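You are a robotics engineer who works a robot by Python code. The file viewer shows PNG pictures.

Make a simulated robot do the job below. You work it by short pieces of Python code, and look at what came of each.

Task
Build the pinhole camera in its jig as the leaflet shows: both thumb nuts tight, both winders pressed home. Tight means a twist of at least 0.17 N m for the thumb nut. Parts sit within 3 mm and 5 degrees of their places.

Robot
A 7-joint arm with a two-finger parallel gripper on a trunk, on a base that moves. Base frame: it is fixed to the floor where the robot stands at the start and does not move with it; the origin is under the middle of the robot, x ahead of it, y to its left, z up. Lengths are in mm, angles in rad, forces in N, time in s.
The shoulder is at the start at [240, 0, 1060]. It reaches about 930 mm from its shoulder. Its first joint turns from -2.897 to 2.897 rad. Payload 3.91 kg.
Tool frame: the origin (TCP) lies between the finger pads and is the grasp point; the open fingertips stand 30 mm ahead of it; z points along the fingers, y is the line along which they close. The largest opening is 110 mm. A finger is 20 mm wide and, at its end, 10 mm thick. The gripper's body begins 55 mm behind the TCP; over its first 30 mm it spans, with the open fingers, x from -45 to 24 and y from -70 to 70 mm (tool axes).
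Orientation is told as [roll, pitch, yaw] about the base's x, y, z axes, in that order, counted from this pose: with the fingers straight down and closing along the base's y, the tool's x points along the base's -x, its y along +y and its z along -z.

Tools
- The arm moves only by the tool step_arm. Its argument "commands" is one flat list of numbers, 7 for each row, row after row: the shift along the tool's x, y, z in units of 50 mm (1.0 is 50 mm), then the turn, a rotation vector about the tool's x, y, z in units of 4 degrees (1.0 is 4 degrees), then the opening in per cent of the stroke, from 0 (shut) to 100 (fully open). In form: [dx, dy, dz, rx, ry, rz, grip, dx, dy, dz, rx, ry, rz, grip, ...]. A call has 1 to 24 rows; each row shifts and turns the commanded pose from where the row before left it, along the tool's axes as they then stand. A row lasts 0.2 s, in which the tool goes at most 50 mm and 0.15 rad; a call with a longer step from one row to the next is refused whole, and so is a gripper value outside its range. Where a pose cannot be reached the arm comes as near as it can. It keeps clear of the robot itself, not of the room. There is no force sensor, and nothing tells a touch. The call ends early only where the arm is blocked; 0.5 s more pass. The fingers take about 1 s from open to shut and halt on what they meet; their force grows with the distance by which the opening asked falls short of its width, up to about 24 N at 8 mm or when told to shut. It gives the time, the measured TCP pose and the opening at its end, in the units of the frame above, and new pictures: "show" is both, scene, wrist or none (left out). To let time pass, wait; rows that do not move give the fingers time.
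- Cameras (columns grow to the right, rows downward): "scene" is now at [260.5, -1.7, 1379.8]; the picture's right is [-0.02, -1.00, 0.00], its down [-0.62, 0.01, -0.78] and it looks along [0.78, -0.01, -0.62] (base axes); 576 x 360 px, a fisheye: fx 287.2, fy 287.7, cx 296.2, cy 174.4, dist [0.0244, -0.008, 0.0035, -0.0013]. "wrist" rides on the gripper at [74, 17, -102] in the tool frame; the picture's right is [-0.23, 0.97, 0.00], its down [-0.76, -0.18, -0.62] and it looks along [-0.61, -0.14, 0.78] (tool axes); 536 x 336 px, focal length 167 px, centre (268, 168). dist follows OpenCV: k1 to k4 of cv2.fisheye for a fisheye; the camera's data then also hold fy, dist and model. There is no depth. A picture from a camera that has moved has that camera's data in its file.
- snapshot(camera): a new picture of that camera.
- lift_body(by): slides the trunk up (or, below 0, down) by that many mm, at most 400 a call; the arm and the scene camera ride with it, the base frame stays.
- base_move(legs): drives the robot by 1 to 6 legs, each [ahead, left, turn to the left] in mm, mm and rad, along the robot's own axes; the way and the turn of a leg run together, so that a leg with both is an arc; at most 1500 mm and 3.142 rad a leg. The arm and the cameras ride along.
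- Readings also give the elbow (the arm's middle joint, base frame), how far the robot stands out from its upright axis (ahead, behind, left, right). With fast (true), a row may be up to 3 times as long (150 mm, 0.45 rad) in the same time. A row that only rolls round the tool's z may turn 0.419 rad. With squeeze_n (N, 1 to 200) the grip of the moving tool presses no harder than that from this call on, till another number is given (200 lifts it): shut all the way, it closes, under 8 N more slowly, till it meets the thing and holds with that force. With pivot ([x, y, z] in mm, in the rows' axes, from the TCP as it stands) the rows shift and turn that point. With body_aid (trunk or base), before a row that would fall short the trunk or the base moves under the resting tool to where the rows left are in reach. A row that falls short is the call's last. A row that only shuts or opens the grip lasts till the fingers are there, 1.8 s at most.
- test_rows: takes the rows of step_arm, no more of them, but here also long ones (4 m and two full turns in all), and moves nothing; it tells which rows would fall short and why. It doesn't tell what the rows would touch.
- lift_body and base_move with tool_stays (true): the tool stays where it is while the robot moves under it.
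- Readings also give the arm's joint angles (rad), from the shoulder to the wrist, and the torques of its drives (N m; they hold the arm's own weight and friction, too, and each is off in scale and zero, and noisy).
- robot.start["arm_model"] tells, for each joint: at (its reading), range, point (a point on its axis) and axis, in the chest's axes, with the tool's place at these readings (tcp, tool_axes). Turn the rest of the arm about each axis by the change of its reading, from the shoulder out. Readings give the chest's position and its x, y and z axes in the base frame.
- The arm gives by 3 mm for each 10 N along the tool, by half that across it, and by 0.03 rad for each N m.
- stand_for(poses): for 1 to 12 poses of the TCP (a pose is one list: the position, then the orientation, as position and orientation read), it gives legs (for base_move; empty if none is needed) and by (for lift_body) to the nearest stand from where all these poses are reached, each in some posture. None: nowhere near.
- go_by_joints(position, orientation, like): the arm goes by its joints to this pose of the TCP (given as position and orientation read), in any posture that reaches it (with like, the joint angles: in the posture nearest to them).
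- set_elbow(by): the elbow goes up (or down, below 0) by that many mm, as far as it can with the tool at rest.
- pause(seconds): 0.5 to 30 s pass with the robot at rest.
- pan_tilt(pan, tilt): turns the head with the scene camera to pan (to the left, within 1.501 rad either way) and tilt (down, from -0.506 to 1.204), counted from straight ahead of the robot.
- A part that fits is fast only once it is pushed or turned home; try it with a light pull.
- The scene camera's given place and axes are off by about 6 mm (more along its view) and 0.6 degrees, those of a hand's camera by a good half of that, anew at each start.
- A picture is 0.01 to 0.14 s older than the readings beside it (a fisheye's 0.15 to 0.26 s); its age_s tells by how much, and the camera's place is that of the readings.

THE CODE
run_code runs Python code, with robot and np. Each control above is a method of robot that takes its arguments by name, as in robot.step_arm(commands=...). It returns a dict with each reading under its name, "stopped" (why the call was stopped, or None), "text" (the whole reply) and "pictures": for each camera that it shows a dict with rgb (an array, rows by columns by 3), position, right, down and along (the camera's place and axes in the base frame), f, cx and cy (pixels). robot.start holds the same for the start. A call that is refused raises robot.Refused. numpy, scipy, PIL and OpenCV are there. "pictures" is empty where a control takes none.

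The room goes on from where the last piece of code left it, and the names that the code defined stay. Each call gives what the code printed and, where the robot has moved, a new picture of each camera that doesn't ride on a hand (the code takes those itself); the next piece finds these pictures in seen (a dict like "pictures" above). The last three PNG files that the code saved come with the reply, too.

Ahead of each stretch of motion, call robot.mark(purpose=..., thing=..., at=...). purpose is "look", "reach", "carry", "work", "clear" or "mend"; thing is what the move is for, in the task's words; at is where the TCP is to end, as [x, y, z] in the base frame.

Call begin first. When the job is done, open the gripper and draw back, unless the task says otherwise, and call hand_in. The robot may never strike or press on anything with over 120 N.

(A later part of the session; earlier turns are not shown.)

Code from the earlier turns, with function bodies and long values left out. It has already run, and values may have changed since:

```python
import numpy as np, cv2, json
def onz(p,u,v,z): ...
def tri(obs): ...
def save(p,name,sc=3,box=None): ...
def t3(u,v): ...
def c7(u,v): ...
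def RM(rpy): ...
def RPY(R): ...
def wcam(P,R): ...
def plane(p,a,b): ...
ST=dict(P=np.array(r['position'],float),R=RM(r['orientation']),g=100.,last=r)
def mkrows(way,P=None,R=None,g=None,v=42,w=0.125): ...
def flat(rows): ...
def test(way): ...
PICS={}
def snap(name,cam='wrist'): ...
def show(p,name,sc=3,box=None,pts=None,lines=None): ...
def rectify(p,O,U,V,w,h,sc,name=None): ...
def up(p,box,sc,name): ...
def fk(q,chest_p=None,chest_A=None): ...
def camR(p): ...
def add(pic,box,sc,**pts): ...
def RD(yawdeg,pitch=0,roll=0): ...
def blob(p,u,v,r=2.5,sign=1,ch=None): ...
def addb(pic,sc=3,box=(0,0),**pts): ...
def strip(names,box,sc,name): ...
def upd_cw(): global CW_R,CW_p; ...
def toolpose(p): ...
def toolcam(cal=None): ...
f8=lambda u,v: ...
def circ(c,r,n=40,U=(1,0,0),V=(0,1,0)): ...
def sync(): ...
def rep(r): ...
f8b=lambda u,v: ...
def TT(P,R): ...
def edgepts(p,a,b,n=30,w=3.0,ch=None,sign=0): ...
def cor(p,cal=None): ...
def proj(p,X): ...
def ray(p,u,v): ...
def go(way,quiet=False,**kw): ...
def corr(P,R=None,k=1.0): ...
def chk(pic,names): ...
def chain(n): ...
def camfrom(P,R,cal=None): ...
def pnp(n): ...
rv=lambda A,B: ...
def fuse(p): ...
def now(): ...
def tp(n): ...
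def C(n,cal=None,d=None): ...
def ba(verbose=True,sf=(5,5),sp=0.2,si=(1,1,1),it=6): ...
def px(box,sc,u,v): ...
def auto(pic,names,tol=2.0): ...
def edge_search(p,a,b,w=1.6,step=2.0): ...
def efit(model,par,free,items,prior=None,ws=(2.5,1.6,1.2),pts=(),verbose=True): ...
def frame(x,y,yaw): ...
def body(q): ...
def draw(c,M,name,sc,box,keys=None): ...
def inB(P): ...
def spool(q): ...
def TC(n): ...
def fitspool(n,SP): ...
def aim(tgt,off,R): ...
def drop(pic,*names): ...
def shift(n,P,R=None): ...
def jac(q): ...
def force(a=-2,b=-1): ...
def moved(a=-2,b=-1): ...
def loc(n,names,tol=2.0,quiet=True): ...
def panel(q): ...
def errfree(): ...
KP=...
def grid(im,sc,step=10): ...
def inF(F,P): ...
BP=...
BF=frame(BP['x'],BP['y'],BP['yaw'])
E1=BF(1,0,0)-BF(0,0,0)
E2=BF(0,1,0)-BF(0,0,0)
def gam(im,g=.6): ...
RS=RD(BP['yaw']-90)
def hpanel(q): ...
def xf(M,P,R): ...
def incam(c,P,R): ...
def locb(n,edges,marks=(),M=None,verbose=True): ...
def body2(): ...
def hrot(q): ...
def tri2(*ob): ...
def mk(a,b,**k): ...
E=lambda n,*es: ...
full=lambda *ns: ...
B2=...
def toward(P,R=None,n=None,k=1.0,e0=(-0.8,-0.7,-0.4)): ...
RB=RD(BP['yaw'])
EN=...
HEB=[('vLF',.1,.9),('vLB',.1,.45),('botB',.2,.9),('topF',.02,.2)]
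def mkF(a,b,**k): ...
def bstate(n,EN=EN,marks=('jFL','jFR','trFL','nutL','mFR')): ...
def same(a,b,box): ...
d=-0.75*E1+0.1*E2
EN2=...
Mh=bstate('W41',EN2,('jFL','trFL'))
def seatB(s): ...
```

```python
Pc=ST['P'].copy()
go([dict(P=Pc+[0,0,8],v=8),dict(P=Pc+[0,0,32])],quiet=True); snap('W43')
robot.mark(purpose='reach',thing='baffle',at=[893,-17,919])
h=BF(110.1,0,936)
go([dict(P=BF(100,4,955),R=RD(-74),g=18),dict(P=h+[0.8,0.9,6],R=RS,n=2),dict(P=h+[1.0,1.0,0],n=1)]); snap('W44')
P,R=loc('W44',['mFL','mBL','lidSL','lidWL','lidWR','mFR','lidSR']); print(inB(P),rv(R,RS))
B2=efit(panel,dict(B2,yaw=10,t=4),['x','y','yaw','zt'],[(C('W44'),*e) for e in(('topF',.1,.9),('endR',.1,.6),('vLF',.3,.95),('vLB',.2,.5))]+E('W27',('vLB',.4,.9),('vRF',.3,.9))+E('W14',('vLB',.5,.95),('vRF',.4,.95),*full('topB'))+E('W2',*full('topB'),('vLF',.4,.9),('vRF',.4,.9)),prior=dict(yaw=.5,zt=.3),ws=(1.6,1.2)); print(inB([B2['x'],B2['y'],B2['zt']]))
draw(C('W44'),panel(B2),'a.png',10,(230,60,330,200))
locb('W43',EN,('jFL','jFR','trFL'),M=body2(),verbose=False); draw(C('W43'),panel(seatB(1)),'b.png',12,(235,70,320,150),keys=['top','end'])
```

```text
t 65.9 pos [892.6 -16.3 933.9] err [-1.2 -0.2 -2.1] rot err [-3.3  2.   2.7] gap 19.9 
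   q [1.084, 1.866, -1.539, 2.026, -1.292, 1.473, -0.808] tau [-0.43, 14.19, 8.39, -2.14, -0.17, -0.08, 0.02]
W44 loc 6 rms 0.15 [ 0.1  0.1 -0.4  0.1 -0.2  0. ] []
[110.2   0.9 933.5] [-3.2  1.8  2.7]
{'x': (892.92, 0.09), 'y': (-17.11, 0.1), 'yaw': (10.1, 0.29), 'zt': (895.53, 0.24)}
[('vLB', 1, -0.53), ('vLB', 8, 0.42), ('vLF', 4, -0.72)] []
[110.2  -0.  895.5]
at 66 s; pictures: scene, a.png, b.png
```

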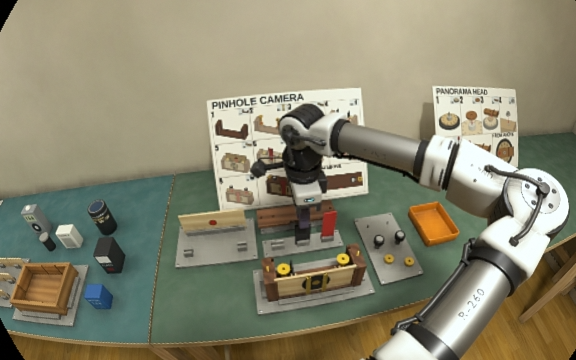

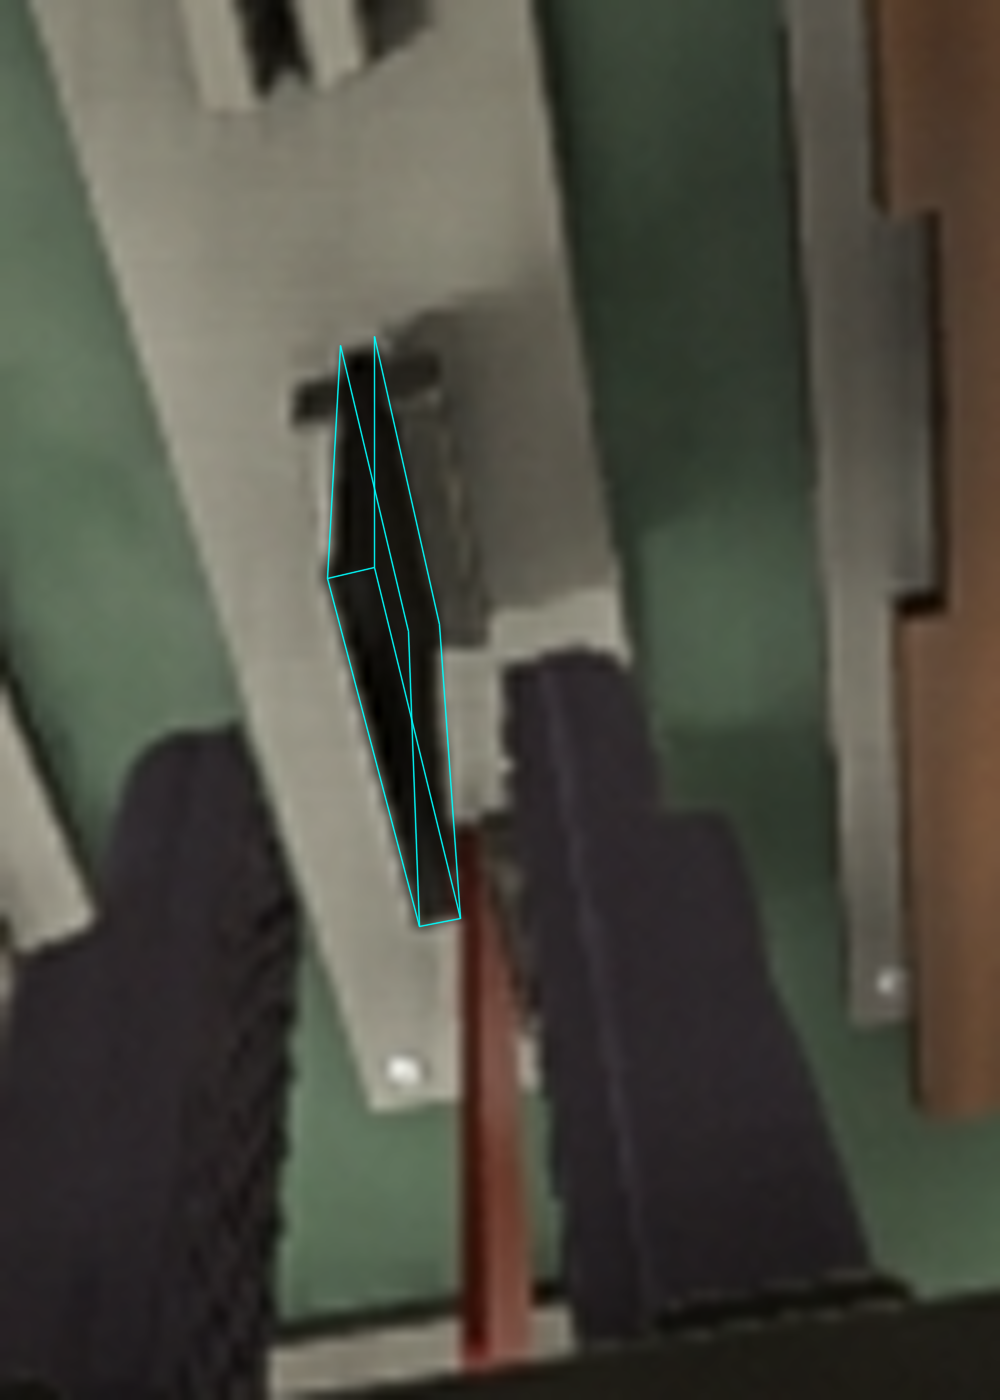

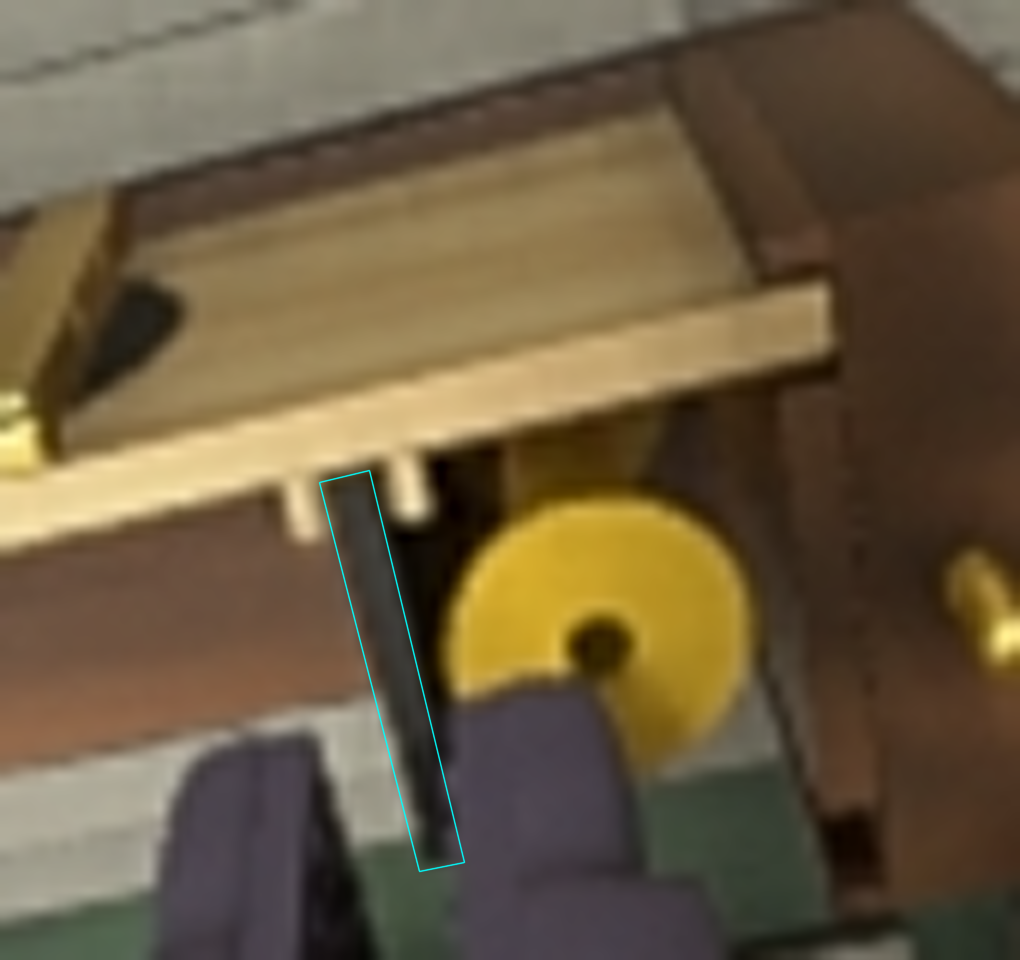

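```python
MK=['mFL','mBL','lidSL','lidWL','lidWR','lidSR']
tg=BF(110.2,0,919.5)
go([dict(toward(tg,RS,'W44',0.7),v=8)]); snap('W45'); P,R=loc('W45',MK); print(inB(P),rv(R,RS))
way=[dict(g=0,n=1)]
if np.abs(P-tg).max()>0.7: way=[dict(P=ST['P']+0.8*(tg-P),n=1)]+way
go(way); snap('W46'); P,R=loc('W46',MK); o=R.T@(np.array([B2['x'],B2['y'],895.5])-P); e=R.T@rv(RS,R); print('top in tool',o,e)
assert 2<ST['last']['finger_gap']<4.5 and o[2]<25.3
HB=dict(x=o[0],y=-0.15,z=o[2],rx=2,ry=e[1],rz=3,t=4,L=35.4,H=67.5)
robot.mark(purpose='carry',thing='baffle',at=[790,-78,934])
Pc=ST['P'].copy(); h=BF(-1,-42.8,1005)
go([dict(P=Pc+[0,0,15],v=15),dict(P=Pc+[0,0,55]-10*E1,R=RD(-72)),dict(P=BF(65,-10,1008),R=RD(-50)),dict(P=h+[2,2,8],R=RD(6)),dict(P=h+[0.5,1.5,3],R=RB,n=1),dict(P=h+[0.5,1.5,1],n=1)]); snap('W47')
show(PICS['W47'],'a.png',6,(170,0,440,200))
```

```text
t 66.8 pos [892.6 -17.7 919.7] err [-1.2 -0.9 -1.6] rot err [ 4.2  3.7 -2.7] gap 19.9 
   q [1.087, 1.847, -1.566, 2.033, -1.314, 1.45, -0.801] tau [-0.26, 14.05, 8.07, -1.93, -0.15, -0.09, 0.03]
W45 loc 4 rms 0.13 [-0.   0.2 -0.1 -0.2 -0.1  0.5] []
[109.8  -0.4 919.6] [ 5.9  3.  -4.4]
t 67.5 pos [892.8 -17.9 919.6] err [-1.1 -1.1 -1.7] rot err [ 3.7  2.9 -2.6] gap 3.0 
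   q [1.087, 1.847, -1.566, 2.033, -1.316, 1.45, -0.801] tau [-0.47, 13.86, 8.14, -2.32, -0.1, 0.0, 0.04]
W46 loc 4 rms 0.12 [-0.2  0.3 -0.2 -0.1  0.   0.4] []
top in tool [ 0.3  0.4 23.9] [-1.3 -5.7 -4.3]
t 71.2 pos [ 791.   -77.6 1004.4] err [-0.2 -0.8 -1.6] rot err [ 3.6  0.9 -0.2] gap 3.0 
   q [1.422, 1.791, -1.216, 2.257, -1.171, 1.693, -2.409] tau [-0.26, 11.85, 7.02, -2.79, -0.2, -0.06, 0.09]
at 71 s; pictures: scene, a.png
```

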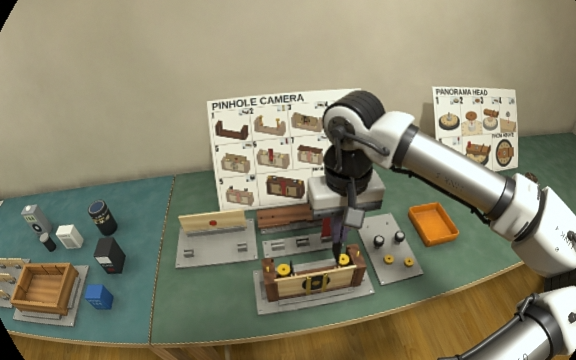

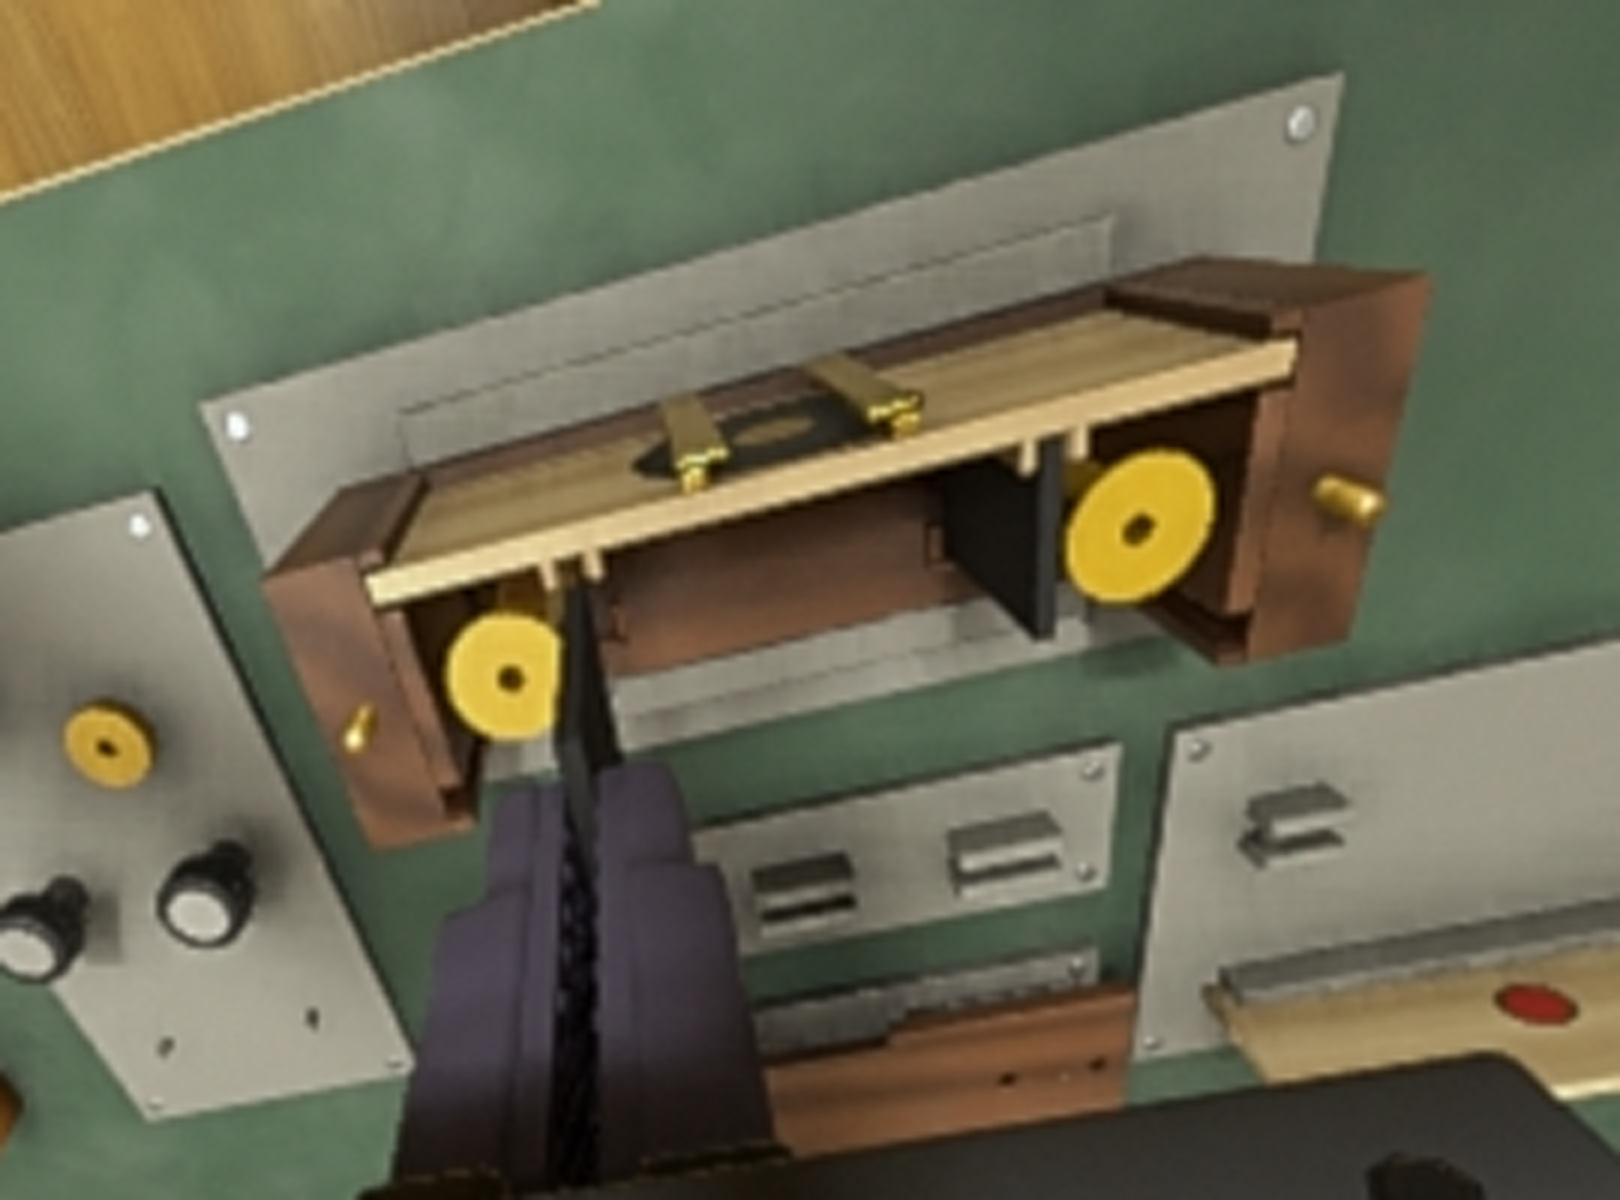

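```python
EN3=[('Louter',.1,.9),('LBside',.1,.9),('Router',.05,.9),('RBside',.2,.9),('RFside',.3,.9),('LFvo',.3,.9),('RFvo',.2,.9),('LBvi',.4,.9)]; MK3=('jFL','jFR','trFL','nutL')
q=efit(hpanel,HB,['x','y','rx','ry','rz'],[(TC('W47'),*e) for e in HEB],prior=dict(x=.5,y=.4,rx=15,ry=3,rz=8),ws=(1.8,1.2)); HB=dict(q,rz=3)
RT=RB@hrot(HB).T; FOOT=hpanel(HB)['foot']; bstate('W47',EN3,MK3)
w_=toward(aim(BF(-1.1,-42.8,908.3),FOOT,RT),RT,'W47',1.0); w_['n']=2
go([w_]); snap('W48'); Mh=bstate('W48',EN3,MK3); draw(C('W48'),Mh,'a.png',14,(240,75,300,145))
```

```text
{'x': (-0.05, 0.46), 'y': (-0.2, 0.17), 'rx': (-1.53, 3.34), 'ry': (-6.19, 3.04), 'rz': (9.84, 8.98)}
[] []
[ 1.1 -0.7 -0.1  0.2  0.5 -1. ] {'footL': array([-16.9, -42.7, 912.7]), 'footR': array([ 18.5, -42.8, 912.9]), 'top': array([  0.5, -43.1, 980.3])} tip z 974.4519278586929 [ 6.4 -4.5 -4.2]
t 71.9 pos [789.1 -77.5 999. ] err [-0.6 -0.9 -2.4] rot err [-0.7 -6.3  4.6] gap 3.0 
   q [1.422, 1.787, -1.225, 2.269, -1.185, 1.691, -2.409] tau [-0.18, 11.81, 6.98, -2.72, -0.15, -0.06, 0.07]
[ 1.4 -0.5  0.6  0.2  1.  -0.7] {'footL': array([-18.4, -43. , 908.1]), 'footR': array([ 17. , -42.9, 908.3]), 'top': array([ -1.1, -42.7, 975.7])} tip z 969.8225835805849 [-2.2 -5.8  3.8]
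at 72 s; pictures: scene, a.png
```

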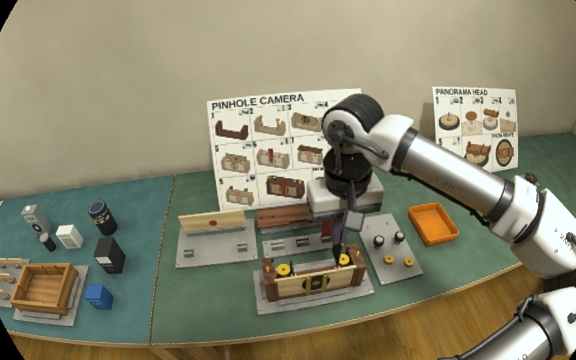

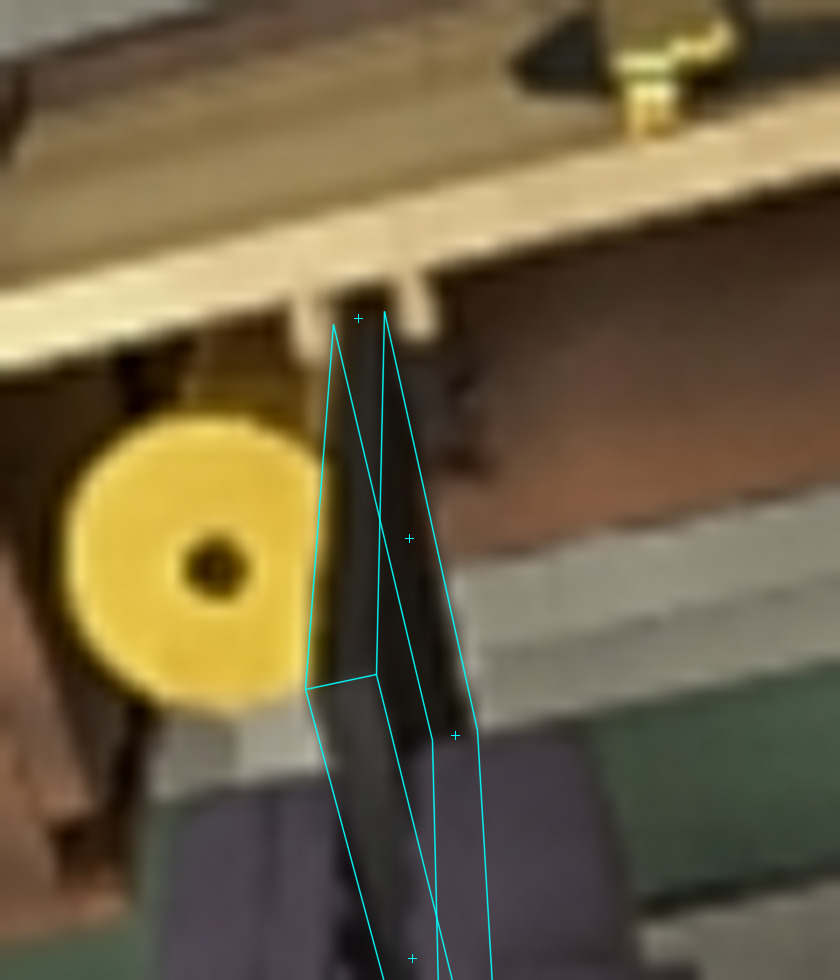

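```python
go([dict(P=ST['P']-0.2*E1+0.1*E2-[0,0,10],v=2.5)]); moved(); snap('W49'); Mh=bstate('W49',EN3,MK3)
q=efit(hpanel,HB,['x','z'],[(TC('W49'),*e) for e in (('vLF',.4,.9),('botB',.6,.9),('endL',.1,.9),('topF',.02,.2))],prior=dict(x=1,z=1),ws=(1.8,1.2))
ok=inB(Mh['footL'])[2]<900.5 and abs(force()[0][2])<3 and same('W48','W49',(264,118,267,130))<12
print(ok,same('W48','W49',(264,118,267,130)))
if ok:
    d=-0.6*E1
    go([dict(P=ST['P']+d*.8-[0,0,44],v=9),dict(P=ST['P']+d-[0,0,50.5],v=3)]); moved(); snap('W50')
    EN4=[('Louter',.1,.9),('LBside',.1,.9),('Router',.05,.6),('RFside',.3,.9),('RFvo',.2,.9),('LFvo',.3,.9)]+[('Lsp%d'%i,0,1) for i in range(0,24,3)]
    Mh=bstate('W50',EN4,('jFL','jFR','trFL')); draw(C('W50'),Mh,'a.png',6,(170,0,440,200))
```

```text
t 73.1 pos [788.2 -76.4 989.1] err [-1.3  0.1 -2.3] rot err [-1.7 -4.9  5.6] gap 3.0 
   q [1.422, 1.775, -1.246, 2.285, -1.206, 1.679, -2.402] tau [-0.25, 11.64, 6.83, -2.5, -0.18, -0.09, 0.05]
   asked [ -0.2   0.1 -10. ] went [ -0.9   1.4 -10. ] [-0.7  1.2 -9.9] force [-0.2  0.2 -0.9] [-0.02, -0.08, 0.02]
[ 1.2 -0.8  0.3  0.3  1.1 -1.5] {'footL': array([-19.5, -42.1, 898. ]), 'footR': array([ 15.9, -42. , 898.1]), 'top': array([ -2.1, -41.8, 965.6])} tip z 959.6776488025035 [-3.1 -4.2  3.9]
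{'x': (0.19, 0.32), 'z': (24.26, 0.67)}
[('botB', 4, 0.55), ('endL', 2, -0.32)] []
True 1.8796294
t 75.0 pos [788.5 -76.9 937.1] err [-0.3 -0.3 -3.8] rot err [-1.1 -4.   4. ] gap 3.0 
   q [1.426, 1.714, -1.372, 2.334, -1.332, 1.618, -2.388] tau [-0.73, 12.08, 7.07, -2.19, -0.09, -0.05, -0.01]
   asked [ -0.6   0.  -50.5] went [ -0.3  -0.9 -51.8] [  0.2  -0.6 -52. ] force [-0.   1.2  1.1] [-0.22, 0.05, 0.06]
[ 1.1  0.1  0.5 -2.3  3.5 -2.2] {'footL': array([-19.6, -41.9, 846.2]), 'footR': array([ 15.8, -41.9, 846.2]), 'top': array([ -1.9, -41.5, 913.7])} tip z 907.7956110533565 [-5.1 -1.   1.6]
at 75 s; pictures: scene, a.png
```

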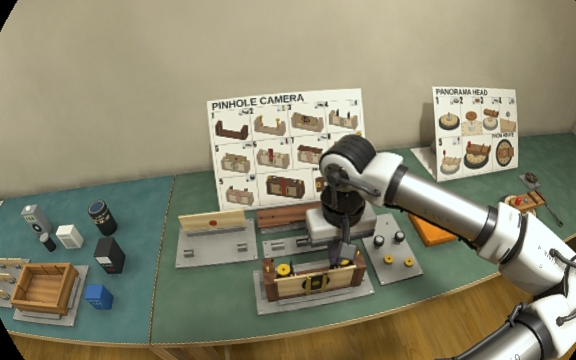

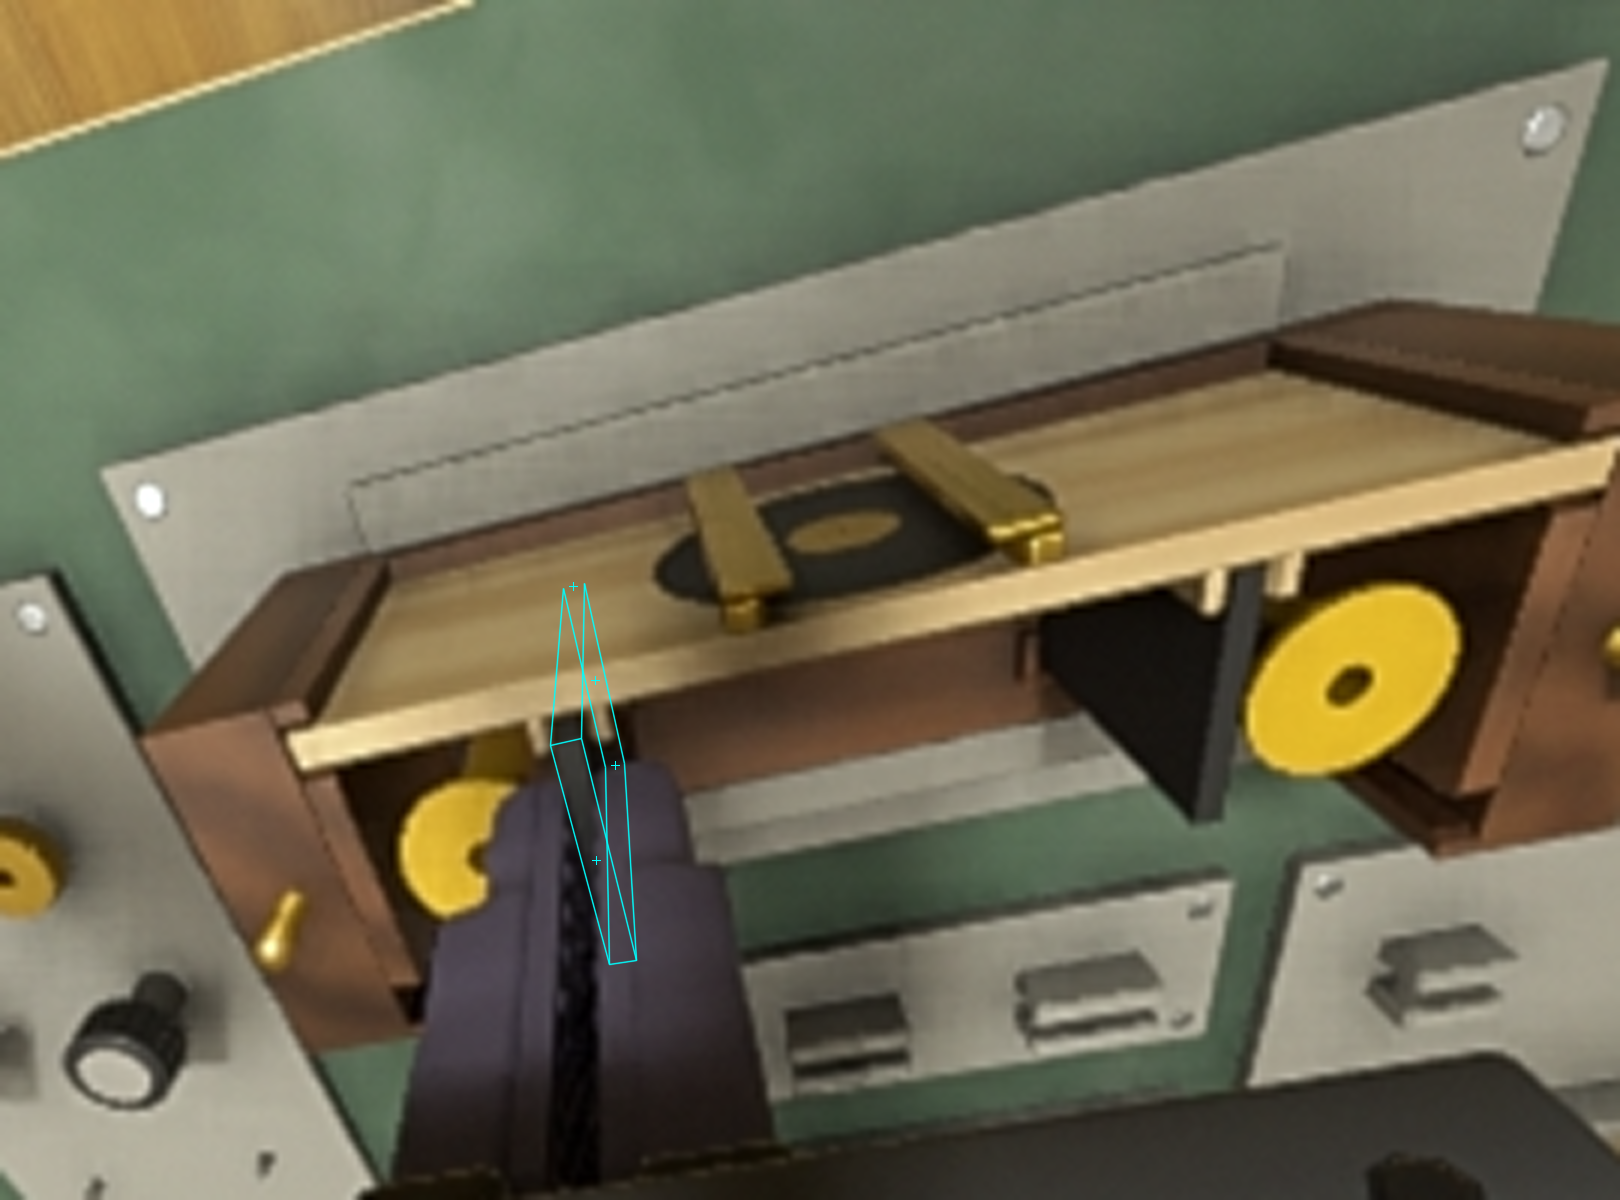

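```python
d=-0.7*E2
go([dict(P=ST['P']+d-[0,0,.5],n=1),dict(P=ST['P']+d-[0,0,3.7],n=2)]); moved(); snap('W51'); Mh=bstate('W51',EN4,('jFL','jFR','trFL'))
b=inB(Mh['footR']); 
if abs(b[1]+42.8)<0.9 and b[0]<16.7 and b[2]<844 and same('W48','W51',(266,124,268,130))<15:
    robot.mark(purpose='clear',thing='baffle',at=[789,-78,960])
    go([dict(g=7.5,n=1),dict(n=1)],quiet=True); snap('W52'); locb('W52',EN4,('jFL','jFR','trFL'),M=body2(),verbose=False)
    draw(C('W52'),panel(seatB(-1)),'a.png',12,(225,85,310,165),keys=['top','end'])
```

```text
t 76.0 pos [788.8 -77.2 935.2] err [-0.2  0.1 -2. ] rot err [-2.6 -5.1  3.7] gap 3.0 
   q [1.424, 1.712, -1.377, 2.335, -1.34, 1.616, -2.386] tau [-1.3, 12.13, 6.72, -1.16, 0.2, -0.27, 0.1]
   asked [ 0.  -0.7 -3.7] went [ 0.8 -0.  -1.9] [ 0.3 -0.3 -1.9] force [-1.1  2.8 -1.3] [-0.2, -0.2, -0.11]
[ 0.9  0.3  0.6 -2.8  1.2 -1.7] {'footL': array([-19.2, -42.2, 844.4]), 'footR': array([ 16.2, -42.1, 844.5]), 'top': array([ -1.7, -41.7, 912. ])} tip z 906.0629379203558 [-7.1 -4.3  1.8]
at 76 s; pictures: scene
```

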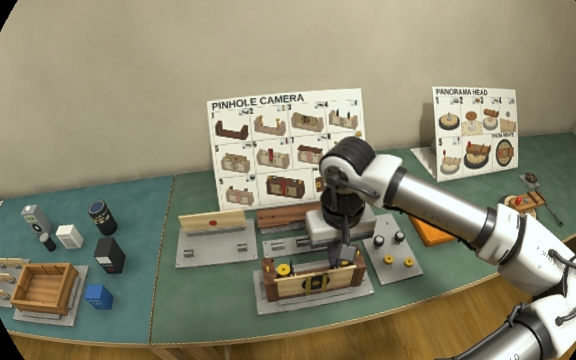

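```python
go([dict(P=ST['P']-0.4*E2-0.2*E1-[0,0,2],n=2)]); moved(); snap('W51b'); Mh=bstate('W51b',EN4,('jFL','jFR','trFL'))
print(same('W48','W51b',(266,124,268,130)))
draw(C('W51b'),Mh,'a.png',12,(225,85,310,165))
```

```text
t 76.6 pos [788.7 -78.5 933.9] err [-0.2 -0.7 -1.3] rot err [-0.3 -4.9  4.6] gap 3.0 
   q [1.428, 1.709, -1.381, 2.335, -1.342, 1.614, -2.391] tau [-0.19, 11.91, 7.05, -1.97, -0.2, 0.04, 0.01]
   asked [-0.2 -0.4 -2. ] went [-0.5 -1.  -1.6] [-0.3 -1.2 -1.3] force [-0.4 -3.6  0.8] [0.27, -0.09, 0.09]
[ 1.   0.6  0.3 -2.8  2.1 -2.2] {'footL': array([-19.4, -43. , 842.8]), 'footR': array([ 16. , -42.9, 842.9]), 'top': array([ -1.9, -42.6, 910.3])} tip z 904.4404062956012 [-4.7 -3.2  2.3]
2.1666663
at 77 s; pictures: scene, a.png
```

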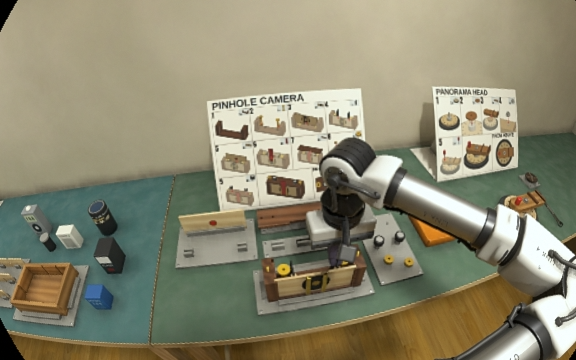

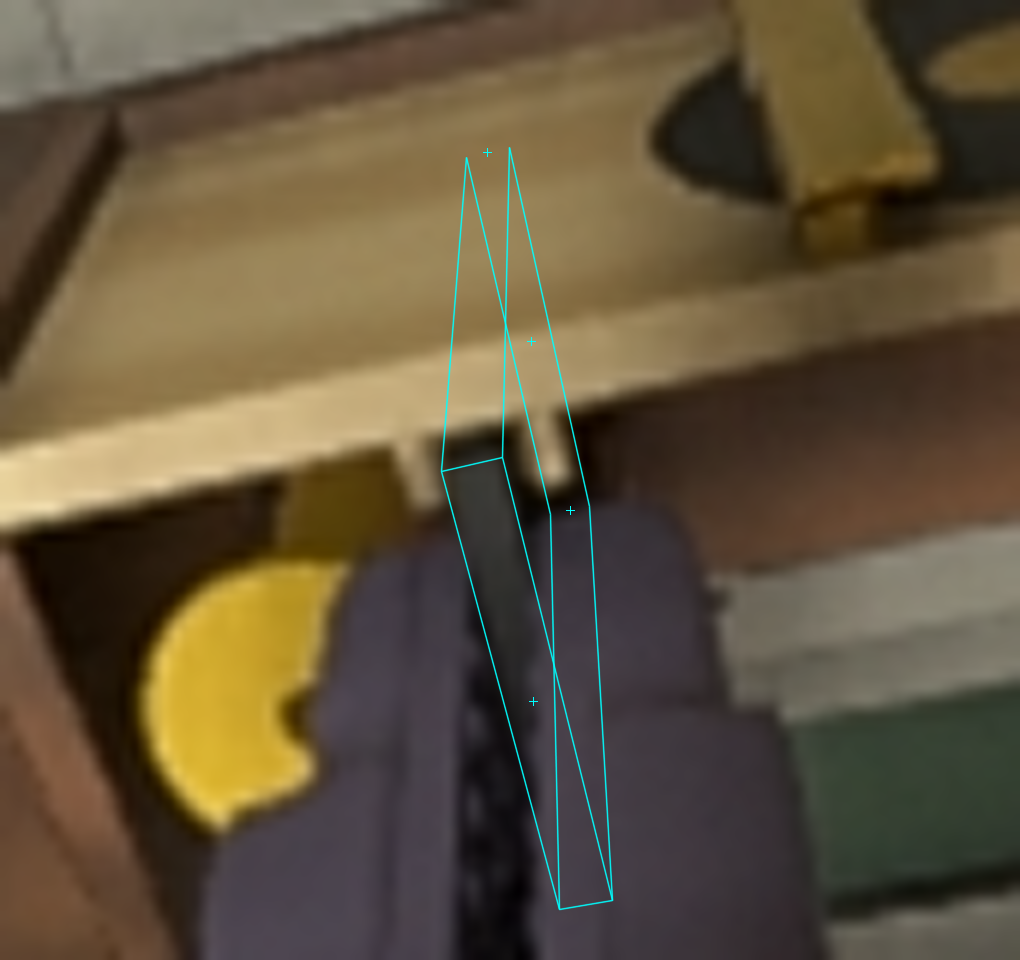

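```python
robot.mark(purpose='clear',thing='baffle',at=[789,-78,960])
go([dict(g=7.5,n=1),dict(n=1)],quiet=True); snap('W52'); locb('W52',EN4,('jFL','jFR','trFL'),M=body2(),verbose=False)
draw(C('W52'),panel(seatB(-1)),'a.png',12,(225,85,310,165),keys=['top','end'])
```

```text
at 78 s; pictures: scene, a.png
```

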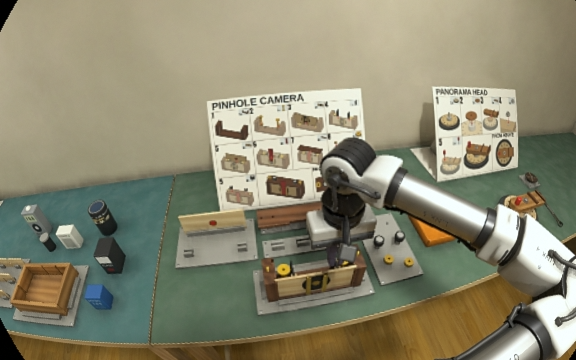

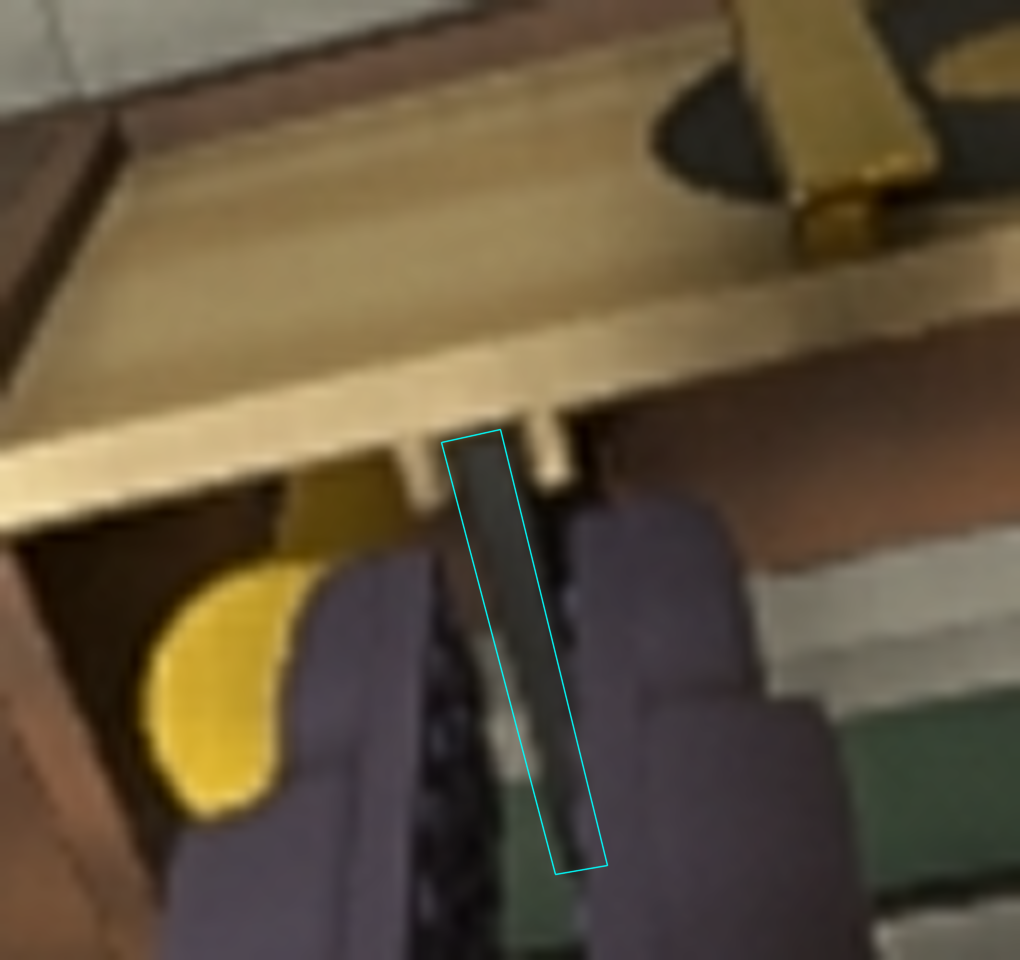

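```python
Pc=ST['P'].copy()
go([dict(P=Pc+[0,0,8],v=8),dict(P=Pc+[0,0,40])],quiet=True); snap('W53')
robot.mark(purpose='reach',thing='back panel',at=[931,202,901])
KP.update(x=931.0,y=201.8,zt=895.7,t=4.9,L=161.5,lean=0,yaw=9.85); KF=frame(KP['x'],KP['y'],KP['yaw']); h=KF(0,0,936)
go([dict(P=h+[-14,-25,28],R=RD(-74),g=20),dict(P=h+[0,-2,8],R=RS,n=1),dict(P=h+[1.0,1.0,1.5],n=1)]); snap('W54'); snap('S54','scene')
P,R=loc('W54',['pFL','pFR','lidSL','lidWL']); print(inF(KF,P),rv(R,RS))
draw(C('W54'),panel(KP),'a.png',7,(170,0,400,200)); show(PICS['S54'],'b.png',10,(245,230,385,320))
locb('W53',EN3,MK3,M=body2(),verbose=False); M=panel(seatB(-1)); M.update({'l'+k:v for k,v in panel(seatB(1)).items()}); draw(C('W53'),M,'c.png',7,(190,30,440,160),keys=['top','end'])
```

```text
t 81.8 pos [930.5 203.2 936.4] err [-1.5  0.4 -1.1] rot err [0.9 4.  1. ] gap 21.8 
   q [0.483, 1.88, -1.625, 1.735, -1.269, 1.471, -0.511] tau [-0.12, 17.14, 9.02, -2.23, -0.2, -0.1, 0.11]
W54 loc 1 rms 0.04 [ 0.2 -0.  -0.1 -0.  -0.2 -0.1] []
[  0.    1.4 936.3] [0.9 3.8 0.9]
at 82 s; pictures: scene, a.png, b.png, c.png
```

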